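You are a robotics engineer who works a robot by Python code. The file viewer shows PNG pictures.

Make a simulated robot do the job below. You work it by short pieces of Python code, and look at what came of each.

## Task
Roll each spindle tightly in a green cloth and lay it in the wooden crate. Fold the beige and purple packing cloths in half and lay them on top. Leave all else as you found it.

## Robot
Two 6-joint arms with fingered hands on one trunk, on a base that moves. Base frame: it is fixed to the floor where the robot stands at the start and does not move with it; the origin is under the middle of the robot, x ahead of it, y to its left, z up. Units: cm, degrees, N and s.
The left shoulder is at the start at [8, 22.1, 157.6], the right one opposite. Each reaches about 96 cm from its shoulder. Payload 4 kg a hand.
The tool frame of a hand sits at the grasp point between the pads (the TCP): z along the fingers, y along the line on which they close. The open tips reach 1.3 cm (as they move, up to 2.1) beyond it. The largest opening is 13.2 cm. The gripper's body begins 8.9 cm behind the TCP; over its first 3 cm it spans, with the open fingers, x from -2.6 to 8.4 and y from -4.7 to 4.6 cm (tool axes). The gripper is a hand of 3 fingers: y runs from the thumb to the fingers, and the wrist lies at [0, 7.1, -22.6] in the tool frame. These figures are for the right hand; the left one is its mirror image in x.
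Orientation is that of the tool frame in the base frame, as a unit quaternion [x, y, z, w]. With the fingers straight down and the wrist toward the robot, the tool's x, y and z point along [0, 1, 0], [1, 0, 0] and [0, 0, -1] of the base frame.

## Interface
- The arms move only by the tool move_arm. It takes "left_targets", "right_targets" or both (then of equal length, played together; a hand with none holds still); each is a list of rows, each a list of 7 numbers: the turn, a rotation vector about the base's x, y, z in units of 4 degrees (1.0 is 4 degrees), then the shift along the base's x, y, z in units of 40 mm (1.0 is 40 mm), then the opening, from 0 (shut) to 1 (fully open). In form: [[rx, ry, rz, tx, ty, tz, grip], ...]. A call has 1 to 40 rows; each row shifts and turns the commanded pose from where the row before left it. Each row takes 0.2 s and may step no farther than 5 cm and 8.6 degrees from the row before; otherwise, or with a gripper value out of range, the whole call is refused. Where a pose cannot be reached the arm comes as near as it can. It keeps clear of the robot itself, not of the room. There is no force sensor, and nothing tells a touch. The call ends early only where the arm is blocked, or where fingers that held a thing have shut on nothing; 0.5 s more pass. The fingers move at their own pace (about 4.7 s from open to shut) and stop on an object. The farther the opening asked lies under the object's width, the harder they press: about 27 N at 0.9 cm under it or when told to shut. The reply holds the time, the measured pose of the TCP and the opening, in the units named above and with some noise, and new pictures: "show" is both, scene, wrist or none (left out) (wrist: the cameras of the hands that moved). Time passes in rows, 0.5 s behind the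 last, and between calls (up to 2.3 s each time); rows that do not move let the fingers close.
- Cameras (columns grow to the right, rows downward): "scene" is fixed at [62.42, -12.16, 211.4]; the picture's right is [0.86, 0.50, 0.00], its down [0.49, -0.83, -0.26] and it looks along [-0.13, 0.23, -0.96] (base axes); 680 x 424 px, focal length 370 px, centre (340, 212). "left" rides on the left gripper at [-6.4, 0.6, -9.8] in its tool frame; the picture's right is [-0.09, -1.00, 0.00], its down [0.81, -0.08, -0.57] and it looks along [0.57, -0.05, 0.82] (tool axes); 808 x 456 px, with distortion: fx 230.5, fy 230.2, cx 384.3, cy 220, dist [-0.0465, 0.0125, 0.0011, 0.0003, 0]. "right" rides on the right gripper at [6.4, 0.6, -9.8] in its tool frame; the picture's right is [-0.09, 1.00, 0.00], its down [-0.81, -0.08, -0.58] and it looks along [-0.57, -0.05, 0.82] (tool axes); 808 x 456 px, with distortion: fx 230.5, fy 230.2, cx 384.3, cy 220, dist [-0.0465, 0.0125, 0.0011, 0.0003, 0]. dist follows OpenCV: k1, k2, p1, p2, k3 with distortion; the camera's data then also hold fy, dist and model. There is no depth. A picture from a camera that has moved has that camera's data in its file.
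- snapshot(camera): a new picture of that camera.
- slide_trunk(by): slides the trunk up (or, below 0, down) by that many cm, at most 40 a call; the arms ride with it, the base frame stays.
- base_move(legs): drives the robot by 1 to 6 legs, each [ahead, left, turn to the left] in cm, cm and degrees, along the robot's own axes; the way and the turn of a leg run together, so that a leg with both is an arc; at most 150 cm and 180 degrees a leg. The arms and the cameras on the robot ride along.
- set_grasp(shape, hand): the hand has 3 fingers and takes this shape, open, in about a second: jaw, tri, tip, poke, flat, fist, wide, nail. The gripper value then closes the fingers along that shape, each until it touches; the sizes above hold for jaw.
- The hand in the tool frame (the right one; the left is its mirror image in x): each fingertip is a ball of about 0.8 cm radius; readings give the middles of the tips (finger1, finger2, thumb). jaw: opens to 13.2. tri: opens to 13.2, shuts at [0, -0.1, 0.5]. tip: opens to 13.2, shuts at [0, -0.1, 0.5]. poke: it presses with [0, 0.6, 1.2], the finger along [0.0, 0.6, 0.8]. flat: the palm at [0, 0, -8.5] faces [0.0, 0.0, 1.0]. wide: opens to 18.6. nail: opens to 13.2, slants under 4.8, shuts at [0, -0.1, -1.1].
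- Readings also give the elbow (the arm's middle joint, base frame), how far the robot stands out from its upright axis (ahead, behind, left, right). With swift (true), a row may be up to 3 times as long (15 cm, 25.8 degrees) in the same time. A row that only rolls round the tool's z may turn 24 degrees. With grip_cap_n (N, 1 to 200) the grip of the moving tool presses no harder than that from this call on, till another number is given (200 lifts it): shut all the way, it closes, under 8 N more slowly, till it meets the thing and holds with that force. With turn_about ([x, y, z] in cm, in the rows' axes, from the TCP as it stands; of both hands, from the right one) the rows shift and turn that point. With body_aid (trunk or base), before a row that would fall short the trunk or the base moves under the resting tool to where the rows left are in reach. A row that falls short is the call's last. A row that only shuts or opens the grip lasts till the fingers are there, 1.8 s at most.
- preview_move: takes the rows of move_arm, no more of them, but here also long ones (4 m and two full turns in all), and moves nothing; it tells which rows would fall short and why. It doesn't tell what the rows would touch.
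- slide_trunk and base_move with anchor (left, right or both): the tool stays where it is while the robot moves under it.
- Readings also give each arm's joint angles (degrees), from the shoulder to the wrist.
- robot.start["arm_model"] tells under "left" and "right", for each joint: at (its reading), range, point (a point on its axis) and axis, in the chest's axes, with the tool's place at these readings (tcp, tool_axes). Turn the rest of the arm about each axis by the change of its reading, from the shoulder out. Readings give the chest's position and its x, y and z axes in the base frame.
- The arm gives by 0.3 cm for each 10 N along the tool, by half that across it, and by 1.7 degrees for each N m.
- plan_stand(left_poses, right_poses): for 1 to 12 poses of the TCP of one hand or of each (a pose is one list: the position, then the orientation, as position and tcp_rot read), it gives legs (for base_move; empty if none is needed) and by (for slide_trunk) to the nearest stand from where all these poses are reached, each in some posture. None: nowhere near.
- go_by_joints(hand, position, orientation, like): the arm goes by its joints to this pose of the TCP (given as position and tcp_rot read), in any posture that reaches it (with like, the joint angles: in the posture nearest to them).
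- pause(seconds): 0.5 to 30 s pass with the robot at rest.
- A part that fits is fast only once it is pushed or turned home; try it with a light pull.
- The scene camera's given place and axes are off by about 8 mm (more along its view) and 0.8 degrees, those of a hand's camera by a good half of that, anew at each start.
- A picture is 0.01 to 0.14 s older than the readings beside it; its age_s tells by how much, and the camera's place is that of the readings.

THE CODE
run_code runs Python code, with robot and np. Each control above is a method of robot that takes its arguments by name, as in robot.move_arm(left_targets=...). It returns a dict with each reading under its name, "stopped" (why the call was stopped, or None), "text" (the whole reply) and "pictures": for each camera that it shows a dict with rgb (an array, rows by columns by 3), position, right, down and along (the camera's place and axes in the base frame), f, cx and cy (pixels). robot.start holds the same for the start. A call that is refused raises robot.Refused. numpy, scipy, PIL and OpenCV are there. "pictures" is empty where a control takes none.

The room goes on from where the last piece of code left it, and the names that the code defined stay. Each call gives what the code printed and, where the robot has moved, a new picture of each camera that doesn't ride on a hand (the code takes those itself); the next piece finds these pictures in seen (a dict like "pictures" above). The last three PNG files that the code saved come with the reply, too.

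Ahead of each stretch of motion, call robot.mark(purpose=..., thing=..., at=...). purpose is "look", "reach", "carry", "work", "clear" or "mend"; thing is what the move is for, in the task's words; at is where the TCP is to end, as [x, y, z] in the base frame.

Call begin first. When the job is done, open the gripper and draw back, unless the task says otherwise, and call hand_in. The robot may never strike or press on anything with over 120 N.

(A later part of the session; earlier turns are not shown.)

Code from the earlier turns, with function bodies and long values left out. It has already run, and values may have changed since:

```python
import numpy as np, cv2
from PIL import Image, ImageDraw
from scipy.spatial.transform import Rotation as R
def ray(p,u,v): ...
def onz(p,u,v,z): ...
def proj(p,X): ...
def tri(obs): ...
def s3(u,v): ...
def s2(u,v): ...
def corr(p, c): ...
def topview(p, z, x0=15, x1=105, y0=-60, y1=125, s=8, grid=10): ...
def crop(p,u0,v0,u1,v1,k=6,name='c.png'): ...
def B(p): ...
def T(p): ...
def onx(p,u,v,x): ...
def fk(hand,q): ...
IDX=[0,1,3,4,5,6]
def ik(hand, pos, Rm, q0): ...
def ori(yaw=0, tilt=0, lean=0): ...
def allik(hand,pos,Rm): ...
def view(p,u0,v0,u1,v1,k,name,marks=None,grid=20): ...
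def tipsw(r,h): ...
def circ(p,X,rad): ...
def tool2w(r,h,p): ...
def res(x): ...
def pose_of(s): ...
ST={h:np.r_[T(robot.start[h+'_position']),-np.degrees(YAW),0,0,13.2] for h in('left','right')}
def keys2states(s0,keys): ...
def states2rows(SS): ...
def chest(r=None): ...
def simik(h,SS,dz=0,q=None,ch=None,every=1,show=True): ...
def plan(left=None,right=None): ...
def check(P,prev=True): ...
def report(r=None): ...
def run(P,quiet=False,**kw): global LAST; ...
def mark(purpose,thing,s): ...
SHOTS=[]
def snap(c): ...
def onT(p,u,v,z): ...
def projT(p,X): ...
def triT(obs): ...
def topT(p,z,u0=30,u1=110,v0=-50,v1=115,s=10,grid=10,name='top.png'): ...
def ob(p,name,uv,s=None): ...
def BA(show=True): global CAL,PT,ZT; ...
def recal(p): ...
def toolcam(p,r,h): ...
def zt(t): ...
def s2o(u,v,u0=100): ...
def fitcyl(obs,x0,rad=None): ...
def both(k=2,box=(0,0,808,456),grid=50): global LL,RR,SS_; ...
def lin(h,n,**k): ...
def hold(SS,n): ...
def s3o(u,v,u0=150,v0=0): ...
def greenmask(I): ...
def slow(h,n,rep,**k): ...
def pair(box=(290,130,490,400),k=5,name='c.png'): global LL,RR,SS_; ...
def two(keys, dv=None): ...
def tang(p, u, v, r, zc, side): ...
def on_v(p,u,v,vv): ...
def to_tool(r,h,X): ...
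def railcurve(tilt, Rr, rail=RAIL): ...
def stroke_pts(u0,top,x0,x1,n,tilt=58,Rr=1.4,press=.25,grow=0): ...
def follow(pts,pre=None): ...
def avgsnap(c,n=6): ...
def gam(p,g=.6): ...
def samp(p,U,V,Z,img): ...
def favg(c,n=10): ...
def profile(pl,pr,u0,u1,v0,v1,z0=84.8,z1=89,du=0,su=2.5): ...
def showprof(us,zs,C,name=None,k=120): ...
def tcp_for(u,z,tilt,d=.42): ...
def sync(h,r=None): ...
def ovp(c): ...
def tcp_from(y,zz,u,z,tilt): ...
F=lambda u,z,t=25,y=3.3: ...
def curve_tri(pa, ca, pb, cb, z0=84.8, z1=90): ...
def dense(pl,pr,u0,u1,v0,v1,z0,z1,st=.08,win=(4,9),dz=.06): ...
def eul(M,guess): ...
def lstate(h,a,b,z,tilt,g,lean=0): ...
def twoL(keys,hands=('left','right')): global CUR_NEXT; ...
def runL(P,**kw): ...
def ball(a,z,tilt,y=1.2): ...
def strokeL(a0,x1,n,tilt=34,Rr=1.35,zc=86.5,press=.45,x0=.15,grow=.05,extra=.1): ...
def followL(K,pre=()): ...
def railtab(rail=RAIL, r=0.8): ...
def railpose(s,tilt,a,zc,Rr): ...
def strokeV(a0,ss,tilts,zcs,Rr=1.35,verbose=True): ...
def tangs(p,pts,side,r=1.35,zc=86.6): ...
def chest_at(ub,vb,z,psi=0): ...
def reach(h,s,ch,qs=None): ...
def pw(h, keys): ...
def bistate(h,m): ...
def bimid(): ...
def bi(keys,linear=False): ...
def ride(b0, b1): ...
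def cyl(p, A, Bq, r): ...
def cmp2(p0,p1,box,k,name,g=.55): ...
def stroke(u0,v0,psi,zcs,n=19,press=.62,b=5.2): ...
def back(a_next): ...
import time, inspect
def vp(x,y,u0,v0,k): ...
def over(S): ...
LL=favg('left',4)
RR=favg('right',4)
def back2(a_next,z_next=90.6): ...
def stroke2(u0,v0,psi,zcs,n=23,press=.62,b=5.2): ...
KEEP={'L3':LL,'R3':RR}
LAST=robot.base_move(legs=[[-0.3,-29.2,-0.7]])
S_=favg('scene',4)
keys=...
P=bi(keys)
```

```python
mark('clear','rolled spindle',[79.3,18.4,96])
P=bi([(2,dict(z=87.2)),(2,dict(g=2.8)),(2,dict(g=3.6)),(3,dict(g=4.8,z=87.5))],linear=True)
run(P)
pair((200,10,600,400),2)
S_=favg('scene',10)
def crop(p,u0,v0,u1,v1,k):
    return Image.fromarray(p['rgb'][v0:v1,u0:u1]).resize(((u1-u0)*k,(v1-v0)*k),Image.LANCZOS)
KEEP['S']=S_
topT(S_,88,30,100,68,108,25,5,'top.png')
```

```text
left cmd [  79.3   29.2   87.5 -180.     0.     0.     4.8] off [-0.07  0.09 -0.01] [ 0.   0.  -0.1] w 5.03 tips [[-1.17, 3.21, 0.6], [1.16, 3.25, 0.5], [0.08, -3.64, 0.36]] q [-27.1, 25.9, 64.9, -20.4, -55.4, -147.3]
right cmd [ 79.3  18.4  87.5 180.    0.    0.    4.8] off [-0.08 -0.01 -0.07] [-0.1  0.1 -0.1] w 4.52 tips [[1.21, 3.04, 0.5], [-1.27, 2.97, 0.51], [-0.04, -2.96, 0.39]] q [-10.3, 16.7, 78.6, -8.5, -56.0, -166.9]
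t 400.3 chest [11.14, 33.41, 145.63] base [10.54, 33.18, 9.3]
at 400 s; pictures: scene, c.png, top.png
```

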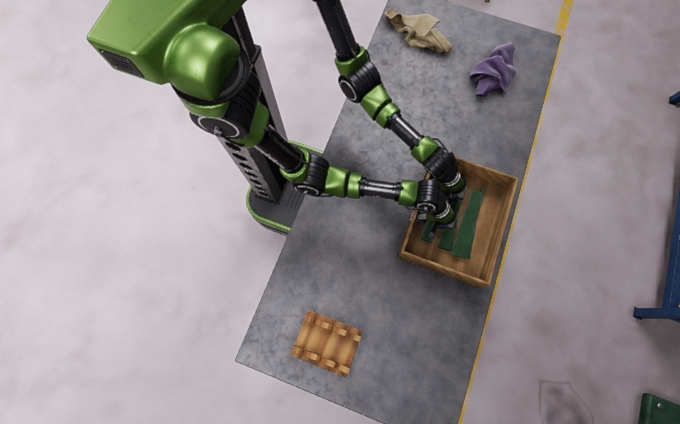

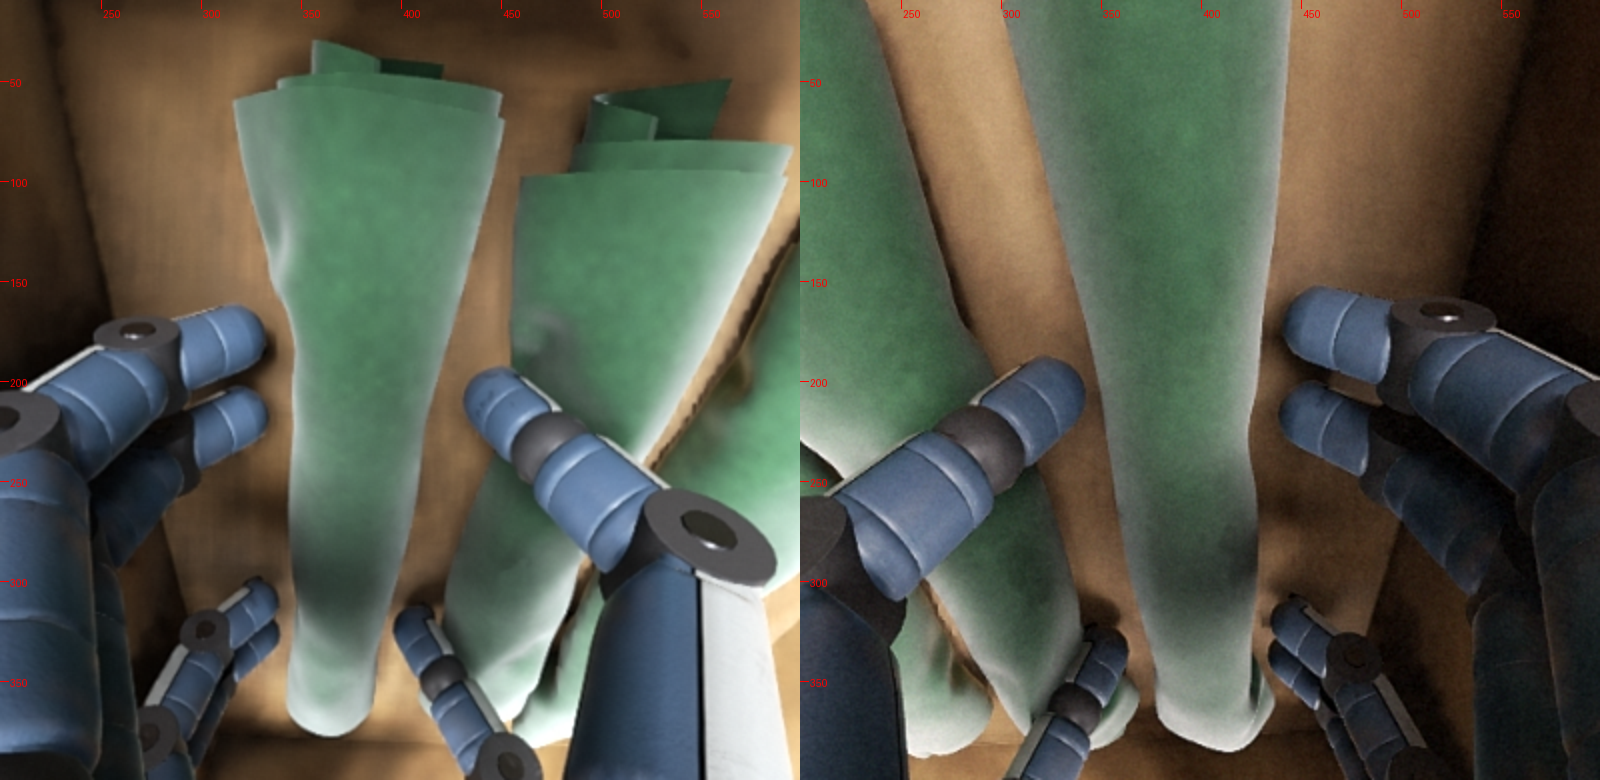

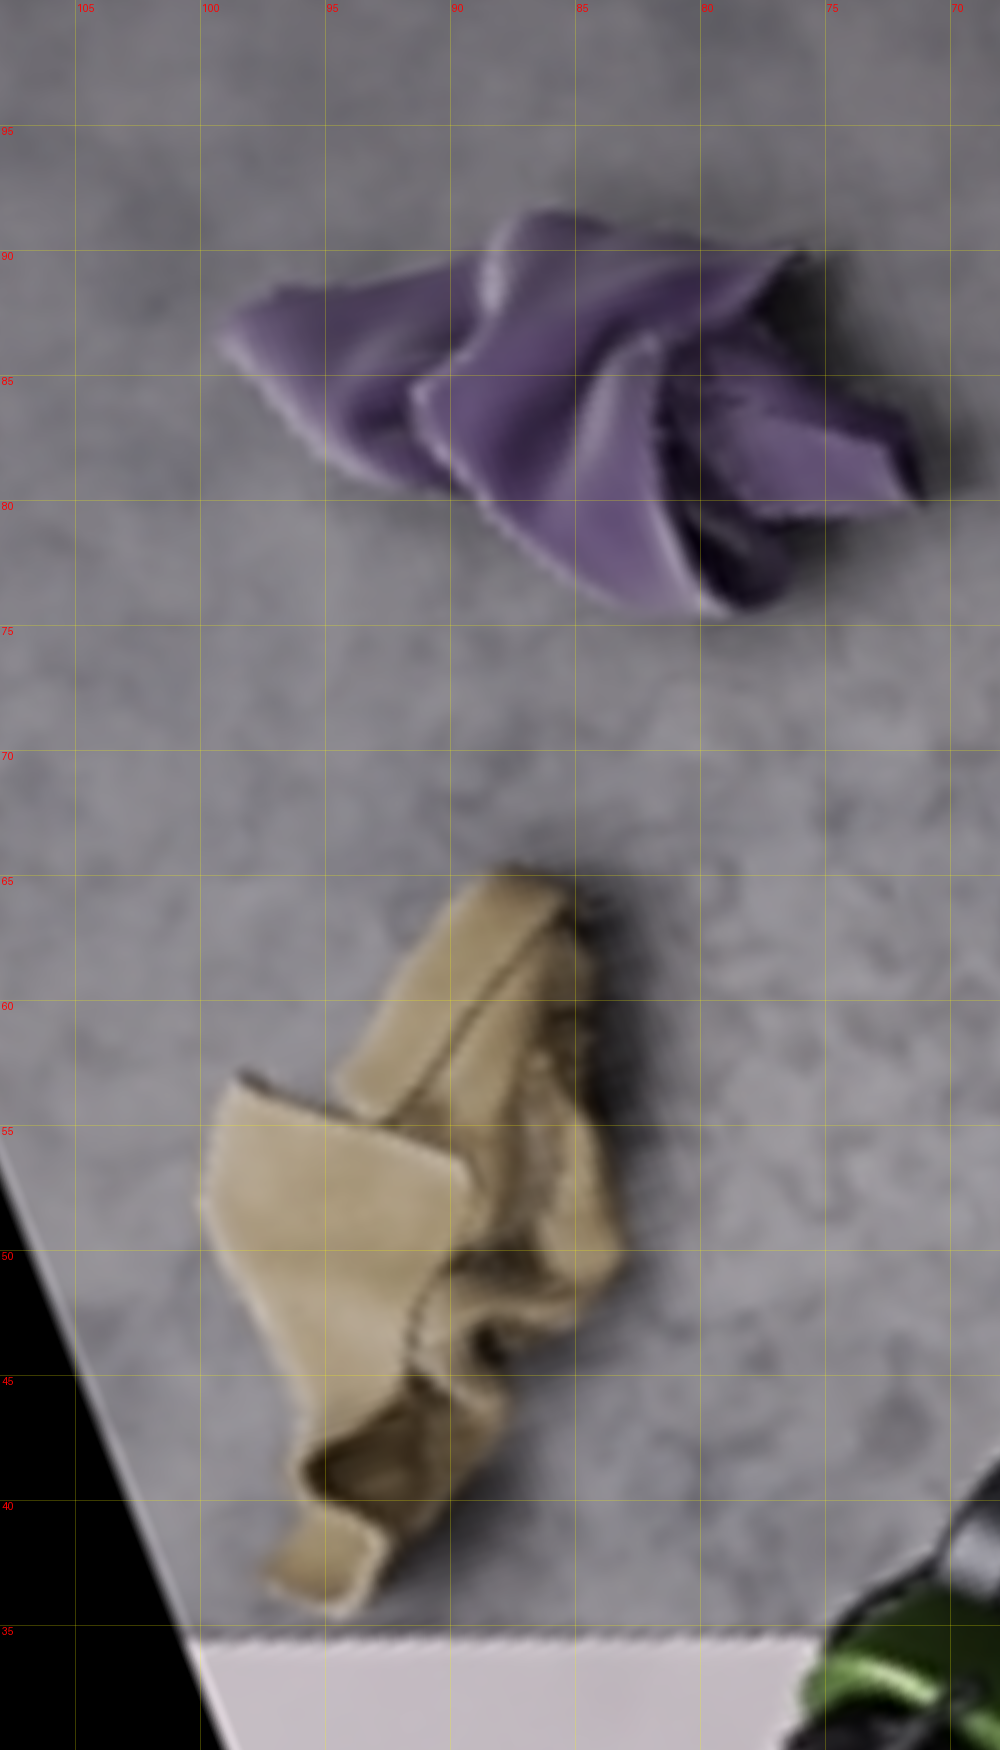

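```python
P=plan(left=[(5,dict(u=79.4,z=95.5)),(4,dict(u=76.5,v=34,z=102,yaw=-175)),(9,dict(u=63,v=61,z=108,yaw=-140,g=6)),(11,dict(u=48.5,v=90,z=108,yaw=-85,tilt=0,lean=8))],
       right=[(5,dict(u=79.4,z=95.5)),(4,dict(u=76.5,v=18,z=102)),(12,dict(u=55,v=14,z=105,tilt=5))])
check(P)
```

```text
left 29 rows, max turn 6.7, max shift 3.9
left ik err max 0.00 at 1 min [ -27.    3.   63.  -34. -101. -156.] max [  45.   27.  132.  -18.  -55. -145.] step [5. 2. 5. 2. 4. 2.] end [  45.    8.  124.  -34.  -95. -145.]
right 29 rows, max turn 0.6, max shift 2.5
right ik err max 0.00 at 21 min [ -12.  -16.   77.   -9.  -87. -171.] max [ -10.   19.  144.   -7.  -56. -167.] step [0. 4. 5. 0. 3. 1.] end [ -12.  -16.  144.   -9.  -84. -171.]
every row is in reach
left fingertips at the last pose, as now bent (base frame): [[33.6, 93.1, 107.1], [36.0, 93.7, 107.1], [33.2, 99.9, 108.1]]
right fingertips at the last pose, as now bent (base frame): [[49.2, 20.6, 104.2], [48.9, 23.0, 104.2], [55.3, 22.8, 104.8]]
at 400 s; pictures: scene
```

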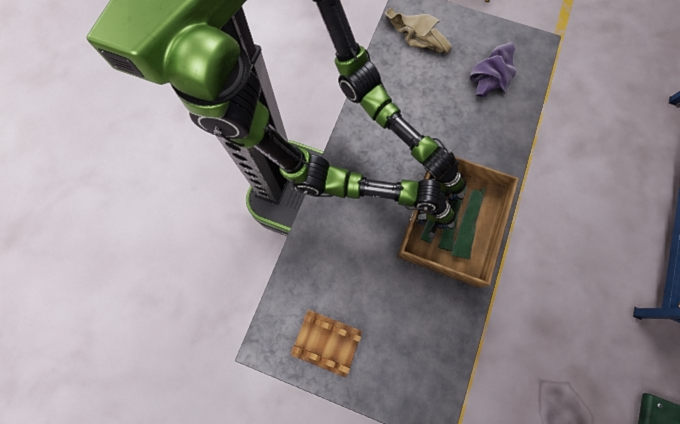

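```python
print([ (j.get('range')) for j in robot.start['arm_model']['left']['joints']] if 'joints' in robot.start['arm_model']['left'] else robot.start['arm_model']['left'].keys())
P=plan(left=[(5,dict(u=79.4,z=95.5)),(4,dict(u=76.5,v=34,z=102,yaw=-175)),(9,dict(u=63,v=61,z=107,yaw=-140,g=7)),(11,dict(u=48.5,v=90,z=106,yaw=-85,tilt=0,lean=8))],
       right=[(5,dict(u=79.4,z=95.5)),(4,dict(u=76.5,v=18,z=101.5)),(8,dict(u=66,v=14,z=103,tilt=8,yaw=170))])
ok=check(P,prev=False)
mark('reach','beige packing cloth',[56,97,91])
run(P)
LL=favg('left',4);view(LL,0,0,808,456,2,'l.png',grid=50);KEEP['B1']=LL
```

```text
dict_keys(['at', 'range', 'point', 'axis', 'slides', 'tcp', 'tool_axes'])
left 29 rows, max turn 6.7, max shift 3.9
left ik err max 0.00 at 1 min [ -27.    2.   63.  -34.  -99. -155.] max [  45.   27.  131.  -18.  -55. -143.] step [5. 2. 5. 2. 4. 2.] end [  45.    6.  123.  -34.  -92. -143.]
right 29 rows, max turn 2.4, max shift 2.1
right ik err max 0.00 at 1 min [ -10.   -2.   77.  -14.  -81. -170.] max [ -10.   19.  127.   -7.  -56. -162.] step [0. 3. 4. 1. 3. 2.] end [ -10.   -2.  127.  -14.  -79. -162.]
left cmd [ 48.5  90.  106.  -85.    0.    8.    7. ] off [-0.02  0.1   0.01] [0.2 0.3 0.1] w 6.86 tips [[-1.17, 4.2, 0.47], [1.15, 4.24, 0.49], [-0.01, -4.34, 0.36]] q [45.4, 6.1, 123.1, -34.1, -92.3, -143.7]
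right cmd [ 66.   14.  103.  170.    8.    0.    4.8] off [-0.03  0.02 -0.03] [-0.3  0.2  0.1] w 4.72 tips [[1.22, 3.18, 0.53], [-1.15, 3.17, 0.6], [0.0, -3.26, 0.4]] q [-9.9, -2.5, 127.3, -14.4, -78.9, -162.4]
t 407.6 chest [10.93, 33.55, 145.64] base [10.54, 33.18, 9.3]
at 408 s; pictures: scene, l.png
```

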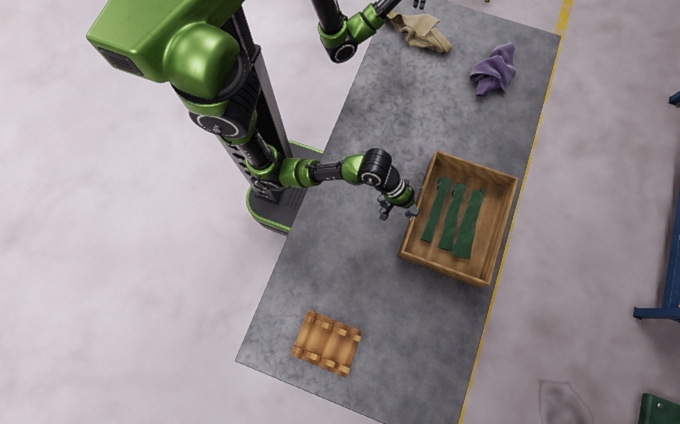

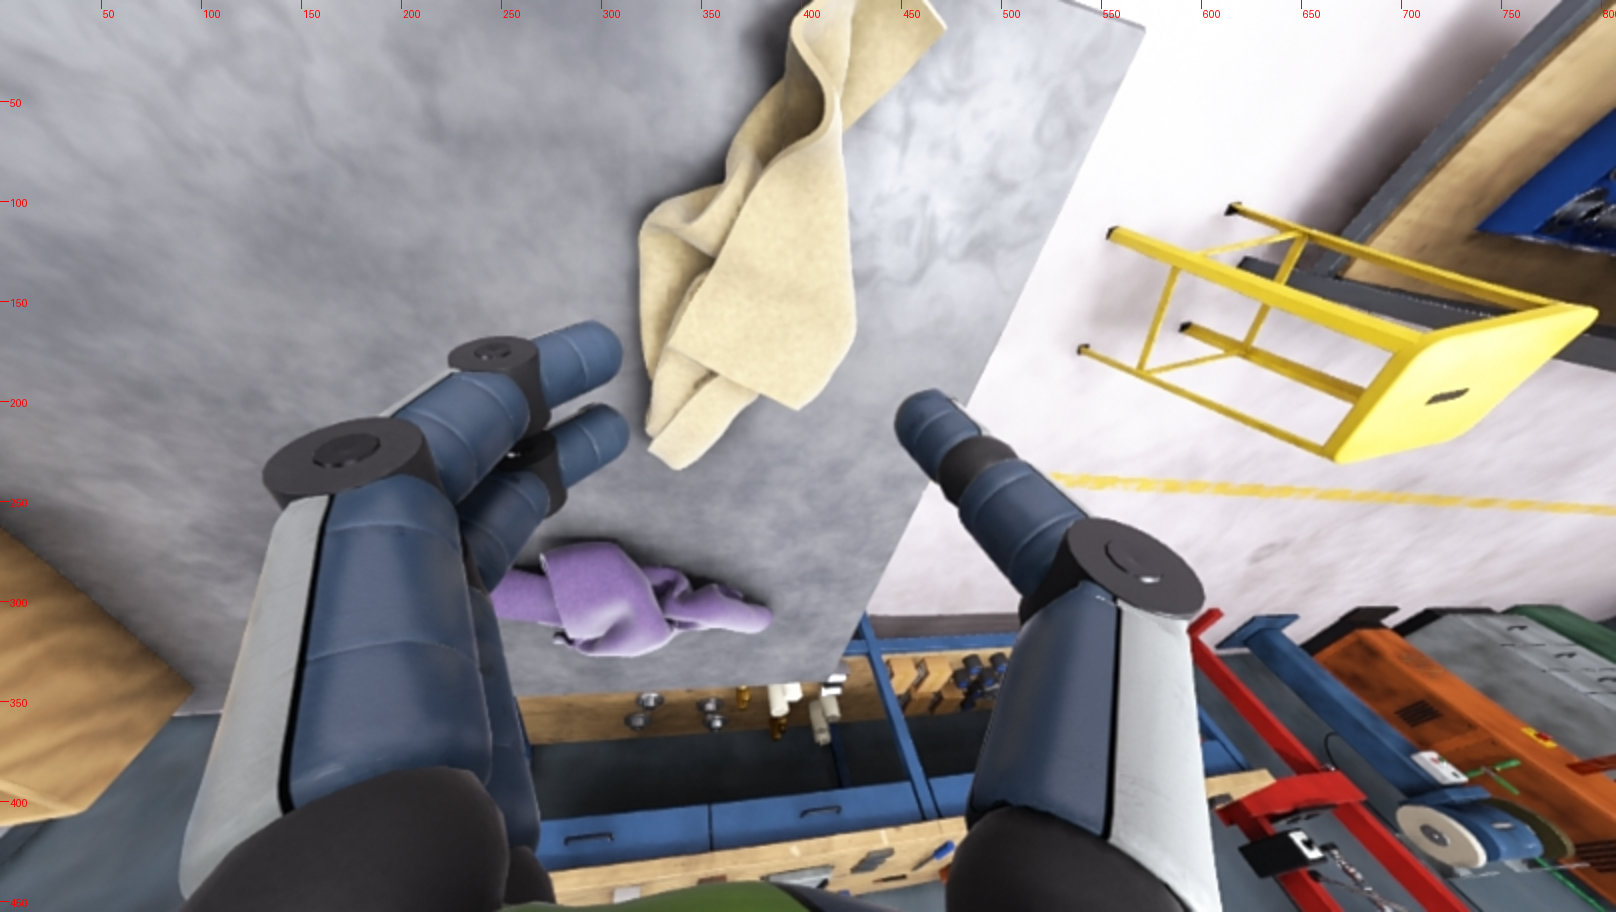

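```python
print(robot.start['arm_model']['left']['range'])
LL=favg('left',8);KEEP['B1']=LL
a=view(LL,300,0,490,250,6,None,grid=20)
a=Image.fromarray((255*(np.array(a)/255.)**1.8).astype('uint8'));a.save('l.png')
S_=favg('scene',12);KEEP['S1']=S_
view(S_,378,0,462,64,16,'s.png',grid=10)
```

```text
[[-107.0, 107.0], [-66.0, 124.0], [0.0, 0.0], [2.0, 147.0], [-164.0, 164.0], [-115.0, 115.0], [-172.0, 172.0]]
at 408 s; pictures: l.png, s.png
```

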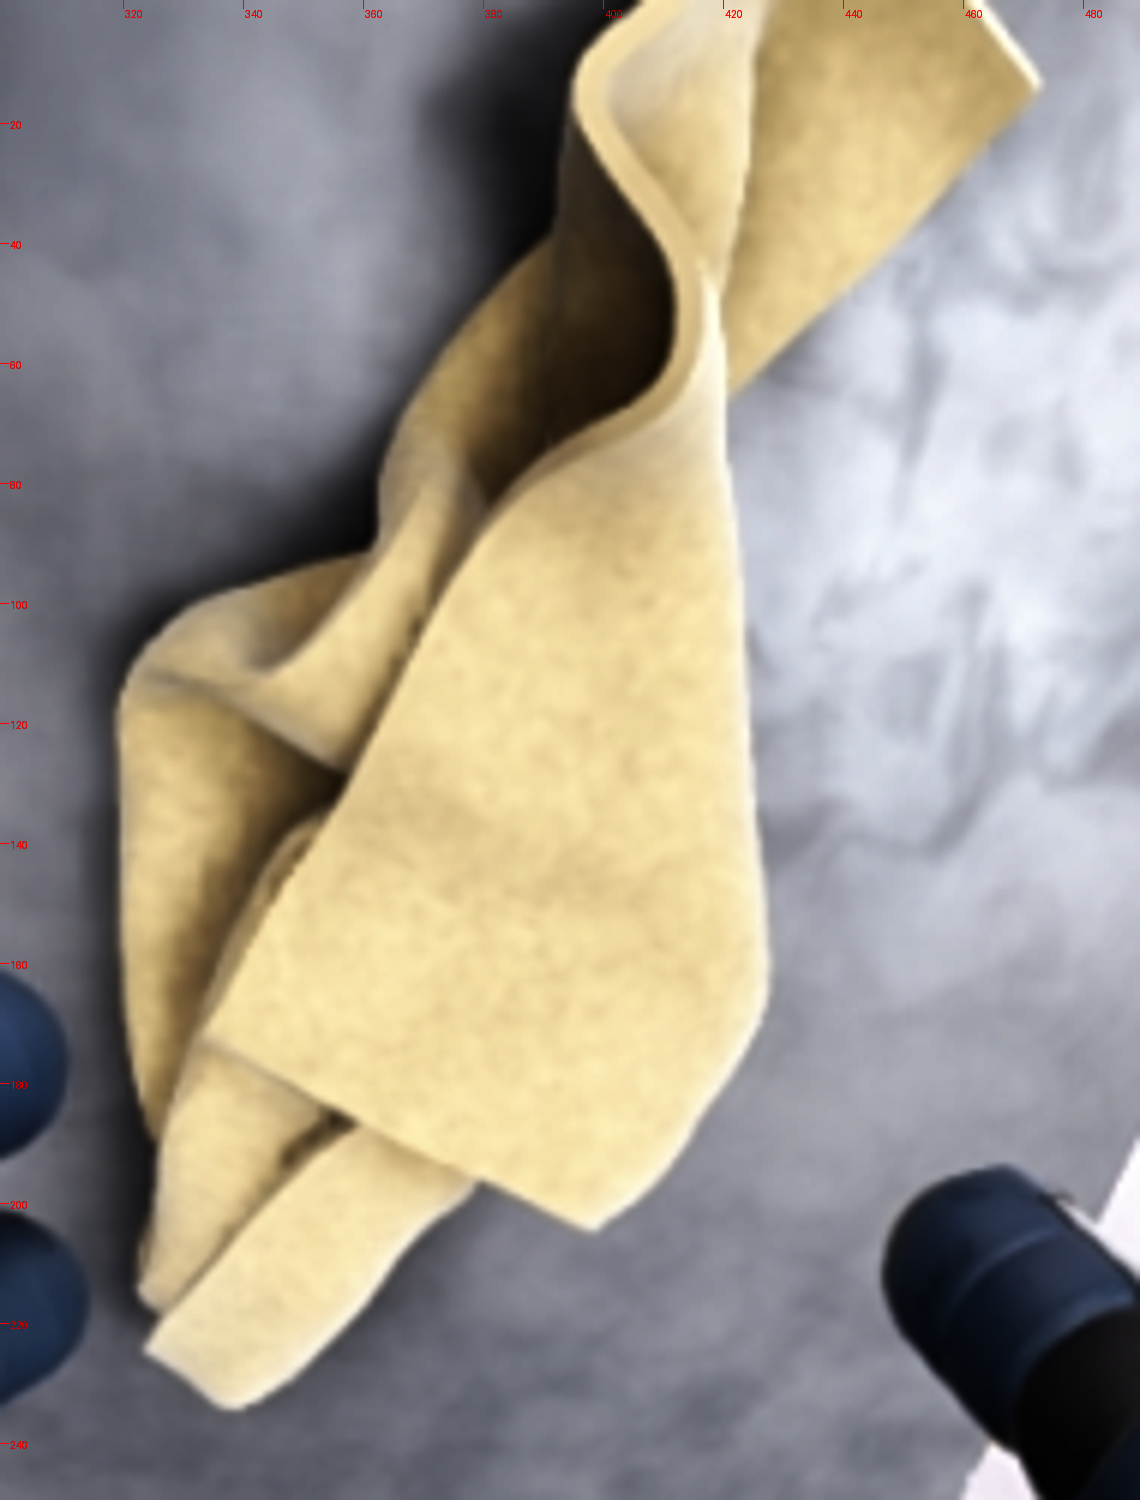

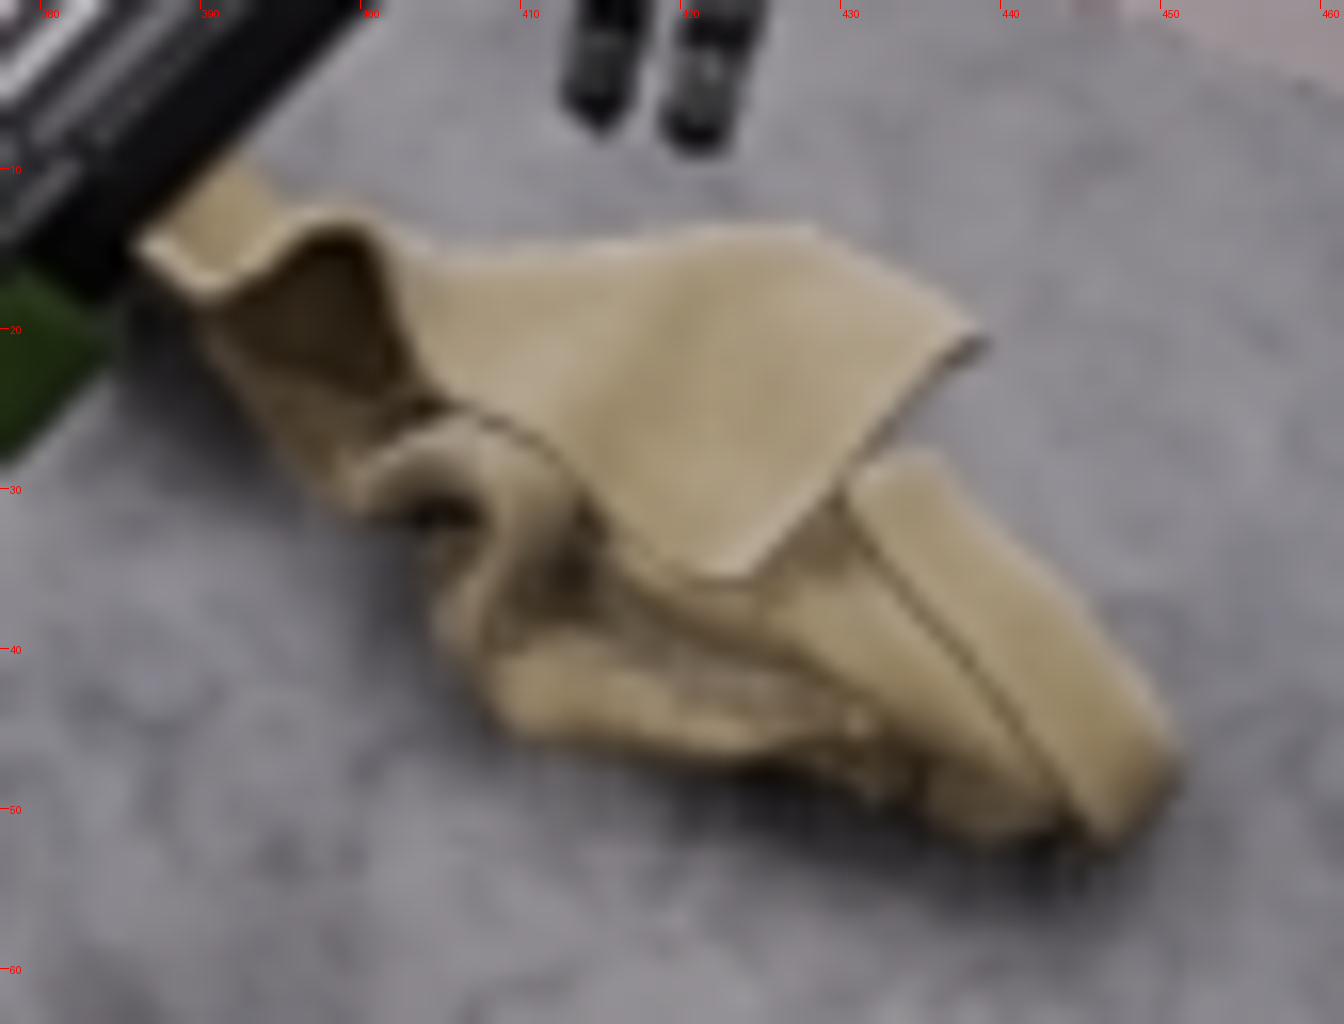

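```python
Sx=KEEP['S']
view(Sx,378,0,420,36,28,'s.png',grid=5)
def lp(x,y): return vp(x,y,300,0,6)
def sp(x,y): return vp(x,y,378,0,16)
for nm,l,s in [('C0',(1040,85),(232,140)),('S1',(590,80),(210,285)),('S2',(690,310),(345,222)),('S3',(480,535),(440,400)),('C1',(200,1040),(735,575)),('E',(592,1228),(975,330)),('bend',(768,1000),(810,228)),('far',(145,1350),(1100,845)),('side',(120,700),(500,720))]:
    print(nm,triT([(LL,*lp(*l)),(Sx,*sp(*s))]))
print('table corner',onT(LL,*s2(1145,28),85.0))
```

```text
C0 (array([ 36.45, 100.93,  84.23]), [0.31, 0.31])
S1 (array([38.53, 92.06, 88.85]), [0.02, 0.02])
S2 (array([41.15, 94.04, 89.94]), [0.1, 0.1])
S3 (array([44.88, 91.63, 88.03]), [0.03, 0.03])
C1 (array([53.71, 87.35, 90.51]), [0.25, 0.25])
E (array([56.91, 95.72, 91.08]), [0.14, 0.14])
bend (array([52.1 , 98.82, 89.32]), [0.11, 0.11])
far (array([64.23, 86.48, 86.65]), [0.14, 0.14])
side (array([49.09, 85.38, 85.51]), [0.03, 0.03])
table corner [ 33.76726716 112.17484208  85.        ]
at 408 s; pictures: s.png
```

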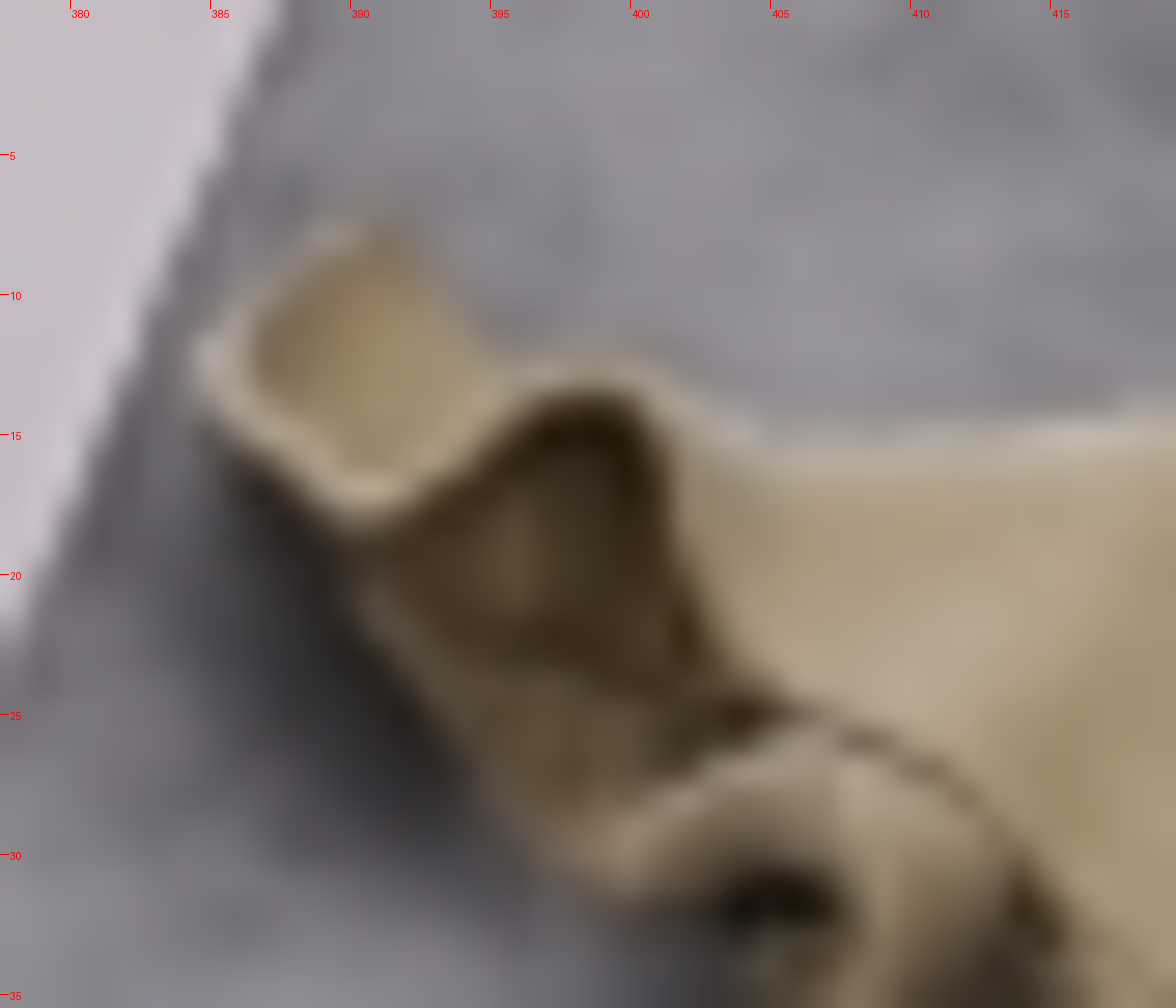

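```python
print(type(SHOTS),len(SHOTS));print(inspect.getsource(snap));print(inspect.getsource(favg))
lst=list(SHOTS.items()) if isinstance(SHOTS,dict) else list(enumerate(SHOTS))
for k_,p in lst[-140:]:
    try:
        pos=T(p['position'])
        if 45<pos[1]<90 and pos[2]<150: print(k_,pos.round(1),T(p['along']).round(2))
    except Exception as e: print(k_,type(p));break
```

```text
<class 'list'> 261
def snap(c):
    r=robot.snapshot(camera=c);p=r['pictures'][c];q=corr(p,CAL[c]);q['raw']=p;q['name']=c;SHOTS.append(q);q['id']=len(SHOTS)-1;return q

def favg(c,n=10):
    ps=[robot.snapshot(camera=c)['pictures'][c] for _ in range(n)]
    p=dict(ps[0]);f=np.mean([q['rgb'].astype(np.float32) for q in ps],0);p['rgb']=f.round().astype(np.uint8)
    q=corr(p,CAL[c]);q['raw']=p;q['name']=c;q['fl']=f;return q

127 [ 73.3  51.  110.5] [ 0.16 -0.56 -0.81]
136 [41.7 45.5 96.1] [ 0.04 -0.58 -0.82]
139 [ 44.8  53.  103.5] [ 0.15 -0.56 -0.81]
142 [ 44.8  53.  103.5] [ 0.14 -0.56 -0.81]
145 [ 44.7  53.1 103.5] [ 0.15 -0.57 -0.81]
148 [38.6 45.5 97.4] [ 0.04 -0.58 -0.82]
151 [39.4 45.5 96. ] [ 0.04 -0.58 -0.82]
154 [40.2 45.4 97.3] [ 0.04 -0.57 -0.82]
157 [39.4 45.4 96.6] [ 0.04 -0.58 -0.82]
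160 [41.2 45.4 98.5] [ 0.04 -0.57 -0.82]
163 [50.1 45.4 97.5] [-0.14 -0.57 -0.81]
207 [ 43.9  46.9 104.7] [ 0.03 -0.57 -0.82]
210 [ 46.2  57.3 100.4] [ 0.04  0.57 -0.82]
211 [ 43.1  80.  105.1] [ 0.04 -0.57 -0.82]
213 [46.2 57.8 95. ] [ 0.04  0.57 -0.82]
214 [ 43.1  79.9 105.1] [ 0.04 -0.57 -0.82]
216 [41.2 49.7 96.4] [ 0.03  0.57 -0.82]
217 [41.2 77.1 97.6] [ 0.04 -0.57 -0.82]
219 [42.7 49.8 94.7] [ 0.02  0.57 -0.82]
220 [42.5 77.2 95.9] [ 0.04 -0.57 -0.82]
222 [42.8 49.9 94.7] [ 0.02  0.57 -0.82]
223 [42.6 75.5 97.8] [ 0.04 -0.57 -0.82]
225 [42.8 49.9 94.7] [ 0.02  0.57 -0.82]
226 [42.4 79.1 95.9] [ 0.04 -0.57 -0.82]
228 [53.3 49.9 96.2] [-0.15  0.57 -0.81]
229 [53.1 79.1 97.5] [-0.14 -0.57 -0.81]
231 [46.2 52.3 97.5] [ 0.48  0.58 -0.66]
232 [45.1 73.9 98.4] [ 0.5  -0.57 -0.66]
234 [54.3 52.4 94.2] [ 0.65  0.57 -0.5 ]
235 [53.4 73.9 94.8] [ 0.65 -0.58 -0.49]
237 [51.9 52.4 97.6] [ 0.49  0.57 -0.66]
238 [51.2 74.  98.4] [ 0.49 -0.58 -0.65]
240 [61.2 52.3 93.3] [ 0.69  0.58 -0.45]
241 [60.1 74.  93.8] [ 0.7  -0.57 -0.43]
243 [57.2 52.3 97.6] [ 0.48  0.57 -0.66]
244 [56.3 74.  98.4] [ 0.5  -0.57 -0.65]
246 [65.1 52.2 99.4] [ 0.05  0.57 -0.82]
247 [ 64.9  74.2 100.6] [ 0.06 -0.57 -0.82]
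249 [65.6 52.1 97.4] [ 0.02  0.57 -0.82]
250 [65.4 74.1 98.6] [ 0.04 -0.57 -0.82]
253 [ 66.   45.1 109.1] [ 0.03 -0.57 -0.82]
at 408 s; pictures: none, as the robot has not moved
```

```python
pts=np.array([[53.7,87.4,90.5],[56.9,95.7,91.1],[44.9,91.6,88.0],[41.15,94,89.9]])
ims=[]
for k_,box in ((210,(255,320,495,440)),(237,(350,340,500,456)),(234,(370,360,490,456))):
    p=SHOTS[k_];uv=projT(p,pts);kk=6
    ims.append(view(p,*box,kk,None,marks=uv,grid=20))
W=max(ims[0].width,ims[1].width+ims[2].width);I=Image.new('RGB',(W,ims[0].height+ims[1].height));I.paste(ims[0],(0,0));I.paste(ims[1],(0,ims[0].height));I.paste(ims[2],(ims[1].width,ims[0].height))
I=Image.fromarray((255*(np.array(I)/255.)**.75).astype('uint8'));I.save('c.png')
```

```text
at 408 s; pictures: c.png
```

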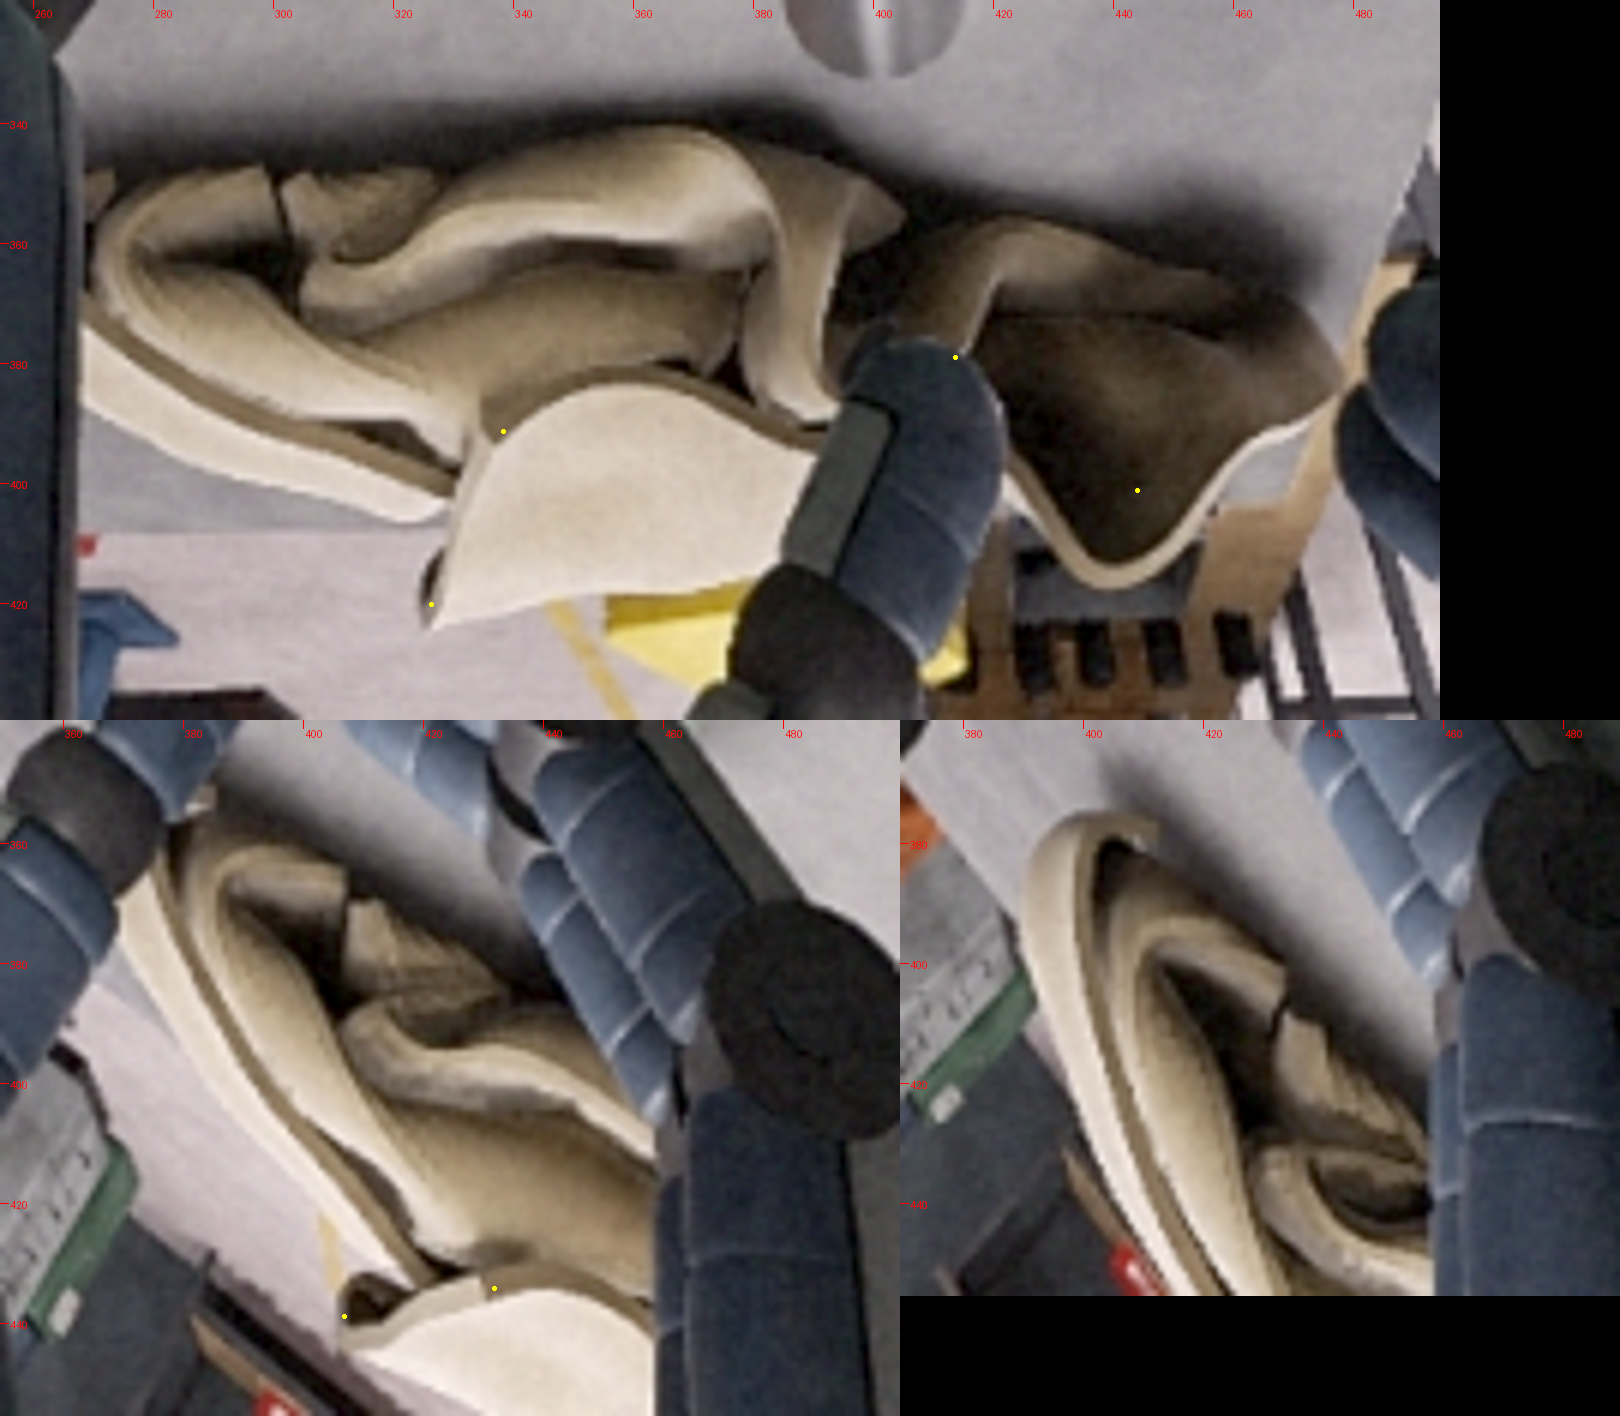

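```python
p210=SHOTS[210]
def q210(x,y): return vp(x,y,255,320,6)
def s28(x,y): return vp(x,y,378,0,28)
print('S2',triT([(LL,*lp(690,310)),(p210,*q210(1112,577))]),triT([(Sx,*s28(610,375)),(p210,*q210(1112,577))]))
print('S1',triT([(LL,*lp(590,80)),(p210,*q210(1250,448))]),triT([(Sx,*s28(365,497)),(p210,*q210(1250,448))]))
print('bend',triT([(Sx,*s28(210,350)),(p210,*q210(1342,385))]))
print('C1',triT([(LL,*lp(200,1040)),(p210,*q210(497,440))]))
for z in(85.3,85.8,86.5): print(z,onT(LL,*lp(1040,85),z),onT(Sx,*s28(385,210),z),onT(LL,*lp(728,400),z),onT(LL,*lp(985,3),z))
ims=[]
for k_,box in ((213,(400,340,520,456)),(216,(380,380,470,456)),(228,(420,370,520,440))):
    p=SHOTS[k_];ims.append(view(p,*box,6,None,grid=20))
I=Image.new('RGB',(sum(i.width for i in ims),ims[0].height));x=0
for i in ims: I.paste(i,(x,0));x+=i.width
I=Image.fromarray((255*(np.array(I)/255.)**.75).astype('uint8'));I.save('c.png')
```

```text
S2 (array([41.57, 93.69, 91.47]), [0.44, 0.44]) (array([41.84, 92.61, 91.75]), [0.3, 0.3])
S1 (array([38.8 , 91.92, 89.86]), [0.14, 0.14]) (array([38.94, 90.95, 90.12]), [0.21, 0.21])
bend (array([35.64, 94.76, 87.79]), [0.27, 0.27])
C1 (array([53.85, 87.47, 90.64]), [0.04, 0.04])
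85.3 [ 36.35578215 100.51043638  85.3       ] [ 36.45549946 100.31097462  85.3       ] [42.00815743 96.26495319 85.3       ] [35.55965853 99.10606    85.3       ]
85.8 [ 36.4581904  100.29832842  85.8       ] [36.55086491 99.82939809 85.8       ] [42.01670452 96.12334409 85.8       ] [35.6752869  98.91727258 85.8       ]
86.5 [ 36.60156194 100.00137729  86.5       ] [36.68437655 99.15519096 86.5       ] [42.02867045 95.92509134 86.5       ] [35.83716662 98.65297018 86.5       ]
at 408 s; pictures: c.png
```

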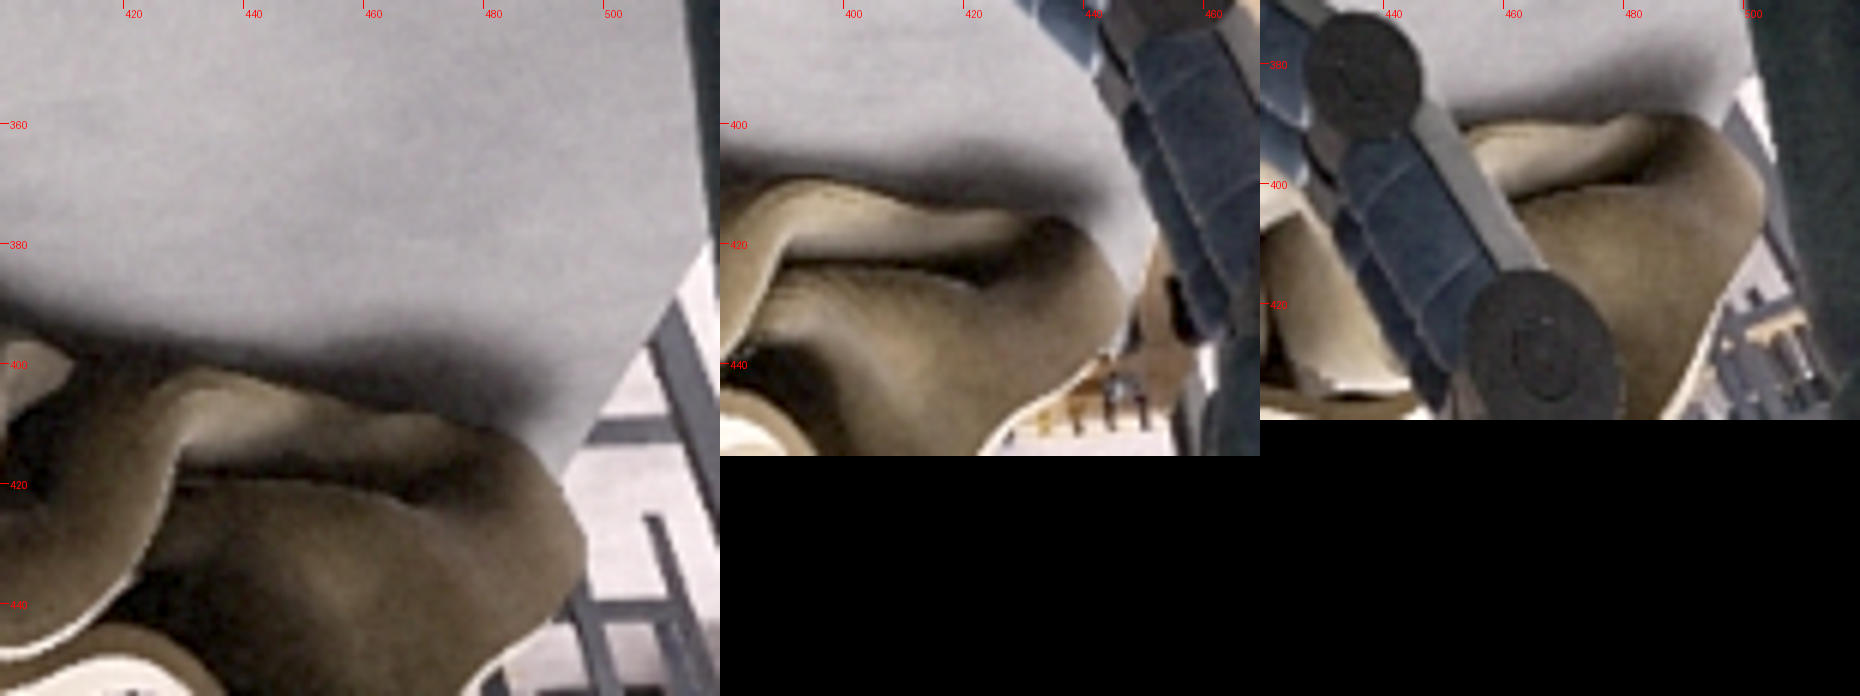

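```python
QS=[[-15,10,0,80,-40,-40,-130],[0,10,0,90,0,-90,0],[40,10,0,90,0,-90,-60],[-20,0,0,110,-40,-80,40],[20,20,0,110,40,-80,-40],[0,30,0,100,80,-60,-60],[0,30,0,100,-80,-60,60]]
def tst(h,s,cz,vb=31.16,ub=15.8,qs=QS):
    q,e=reach(h,np.r_[s,1][:7],chest_at(ub,vb,cz),qs);return (round(float(e),2),q[IDX].round().astype(int).tolist())
for cz in(145.6,153,160,167):
    print('chest',cz)
    for nm,h,s in [('graspC0 t0','left',[36.3,97.3,86.4,10,0,0]),('graspC0 t15','left',[36.3,97.3,86.4,10,15,0]),('hang1','left',[58,42,127,0,50,-30]),('grab2','right',[58,28,104,0,10,60]),('hang2 L','left',[47,44,118,0,45,0]),('hang2 L60','left',[50,44,118,0,60,0]),('mid','left',[62,44,100,0,30,0]),('end','left',[43,44,87.5,0,45,0]),('foldpinch','left',[57,39,86.5,0,16,0]),('crate std','left',[90,31,93,0,45,0]),('crate rev','left',[90,31,93,-180,20,0])]:
        print('  ',nm,tst(h,s,cz))
print(robot.start['arm_model']['left']['point'],robot.start['arm_model']['left']['slides'])
```

```text
chest 145.6
   graspC0 t0 (0.0, [66, 18, 75, -36, -113, -65])
   graspC0 t15 (0.0, [73, 14, 82, -23, -109, -69])
   hang1 (9.35, [9, -5, 147, 51, -115, -1])
   grab2 (5.78, [-1, -8, 114, 64, -115, 8])
   hang2 L (11.55, [-63, -24, 147, -33, -115, 54])
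   hang2 L60 (8.09, [-61, -21, 147, -39, -115, 49])
   mid (3.77, [-16, -9, 126, 3, -115, 17])
   end (0.0, [-47, -40, 126, -4, -83, 47])
   foldpinch (1.81, [-23, -5, 104, 10, -115, 27])
   crate std (0.0, [-22, 37, 52, -2, -85, 22])
   crate rev (0.0, [-23, 31, 59, -34, -37, -140])
chest 153
   graspC0 t0 (0.0, [66, 20, 59, -33, -102, -57])
   graspC0 t15 (0.0, [73, 16, 67, -22, -96, -64])
   hang1 (5.76, [4, -11, 147, 37, -115, -4])
   grab2 (4.22, [0, -6, 102, 58, -115, -4])
   hang2 L (6.6, [-51, -27, 147, -17, -115, 48])
   hang2 L60 (4.13, [-53, -27, 147, -25, -110, 47])
   mid (0.92, [-16, -6, 114, 3, -115, 17])
   end (0.0, [-47, -37, 112, -4, -72, 48])
   foldpinch (0.0, [-23, -1, 88, 10, -109, 24])
   crate std (0.0, [-22, 44, 26, -2, -66, 23])
   crate rev (0.0, [-23, 36, 38, -52, -25, -118])
chest 160
   graspC0 t0 (0.0, [66, 29, 31, -33, -86, -46])
   graspC0 t15 (0.0, [73, 21, 46, -22, -82, -58])
   hang1 (2.27, [-1, -16, 147, 27, -115, -5])
   grab2 (2.31, [0, -1, 86, 52, -115, -15])
   hang2 L (1.35, [-38, -29, 147, -5, -115, 37])
   hang2 L60 (0.0, [-41, -37, 146, -13, -94, 38])
   mid (0.0, [-15, -5, 103, 3, -107, 16])
   end (0.0, [-47, -32, 97, -4, -62, 49])
   foldpinch (0.0, [-23, 2, 73, 9, -97, 22])
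   crate std (3.06, [-21, 45, 12, -1, -48, 20])
   crate rev (2.25, [-22, 43, 12, 76, 18, 117])
chest 167
   graspC0 t0 (2.95, [67, 33, 12, -35, -67, -37])
   graspC0 t15 (1.52, [73, 33, 12, -25, -59, -48])
   hang1 (0.0, [0, -16, 138, 25, -114, -10])
   grab2 (0.0, [1, 7, 66, 46, -114, -26])
   hang2 L (0.0, [-36, -35, 139, -3, -100, 36])
   hang2 L60 (0.0, [-41, -39, 135, -13, -81, 41])
   mid (0.0, [-15, -5, 90, 3, -95, 15])
   end (0.0, [-47, -26, 80, -5, -51, 50])
   foldpinch (0.0, [-23, 8, 51, 9, -82, 20])
   crate std (7.3, [-21, 41, 12, 1, -41, 17])
   crate rev (6.82, [-21, 39, 12, 56, 17, 138])
[[7.5, 22.06, 10.4], [7.53, 22.06, 0.04], [12.09, 25.98, -9.47], [25.14, 37.22, -29.64], [33.12, 44.11, -34.44], [50.63, 59.26, -36.63], [46.15, 59.26, -42.01]] [False, False, False, False, False, False, False]
at 408 s; pictures: none, as the robot has not moved
```

```python
print([k for k in robot.start.keys()]);print(robot.start['text'][-1200:])
def posq(s):
    p,M=pose_of(np.r_[s,1][:7]);return [float(x) for x in np.r_[p,R.from_matrix(M).as_quat()]]
for z in (140,170,200):
    try: print(z,robot.plan_stand(left_poses=[posq([55,44,z,0,40,0])])['text'][:400])
    except Exception as e: print(z,e)
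```

```text
['stopped', 'text', 'clock', 'left_position', 'left_tcp_rot', 'left_width', 'left_shape', 'left_fingertips', 'left_joint angles', 'left_elbow', 'right_position', 'right_tcp_rot', 'right_width', 'right_shape', 'right_fingertips', 'right_joint angles', 'right_elbow', 'trunk travel left (down, up)', 'robot x, y, heading', 'stands out', 'chest position', 'chest axes', 'pictures', 'arm_model']
clock: 0.0
left_position: [44.24, 59.28, 98.08]
left_tcp_rot: [0.707, 0.707, -0.001, -0.001]
left_width: 13.18
left_shape: jaw
left_fingertips: [[-1.22, 7.45, 0.5], [1.2, 7.41, 0.56], [0.01, -7.47, 0.46]]
left_joint angles: [40.9, 32.1, 0.0, 52.3, -27.4, -114.2, -45.5]
left_elbow: [25.5, 37.2, 127.9]
right_position: [53.71, -52.37, 97.97]
right_tcp_rot: [0.707, 0.707, 0.0, 0.0]
right_width: 13.18
right_shape: jaw
right_fingertips: [[1.17, 7.39, 0.49], [-1.22, 7.44, 0.43], [-0.01, -7.51, 0.4]]
right_joint angles: [30.0, 42.9, 0.0, 33.0, -20.1, -110.6, -31.2]
right_elbow: [32.5, -36.2, 132.7]
trunk travel left (down, up): [-82.9, 1.1]
robot x, y, heading: [0.04, -0.04, -0.0]
stands out: [67.0, 29.0, 65.0, 58.0]
chest position: [0.47, 0.02, 157.59]
chest axes: [[1.0, 0.0, -0.003], [0.0, 1.0, -0.0002], [0.003, 0.0002, 1.0]]
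140 legs: None
by: None
170 legs: None
by: None
200 legs: None
by: None
at 408 s; pictures: scene
```

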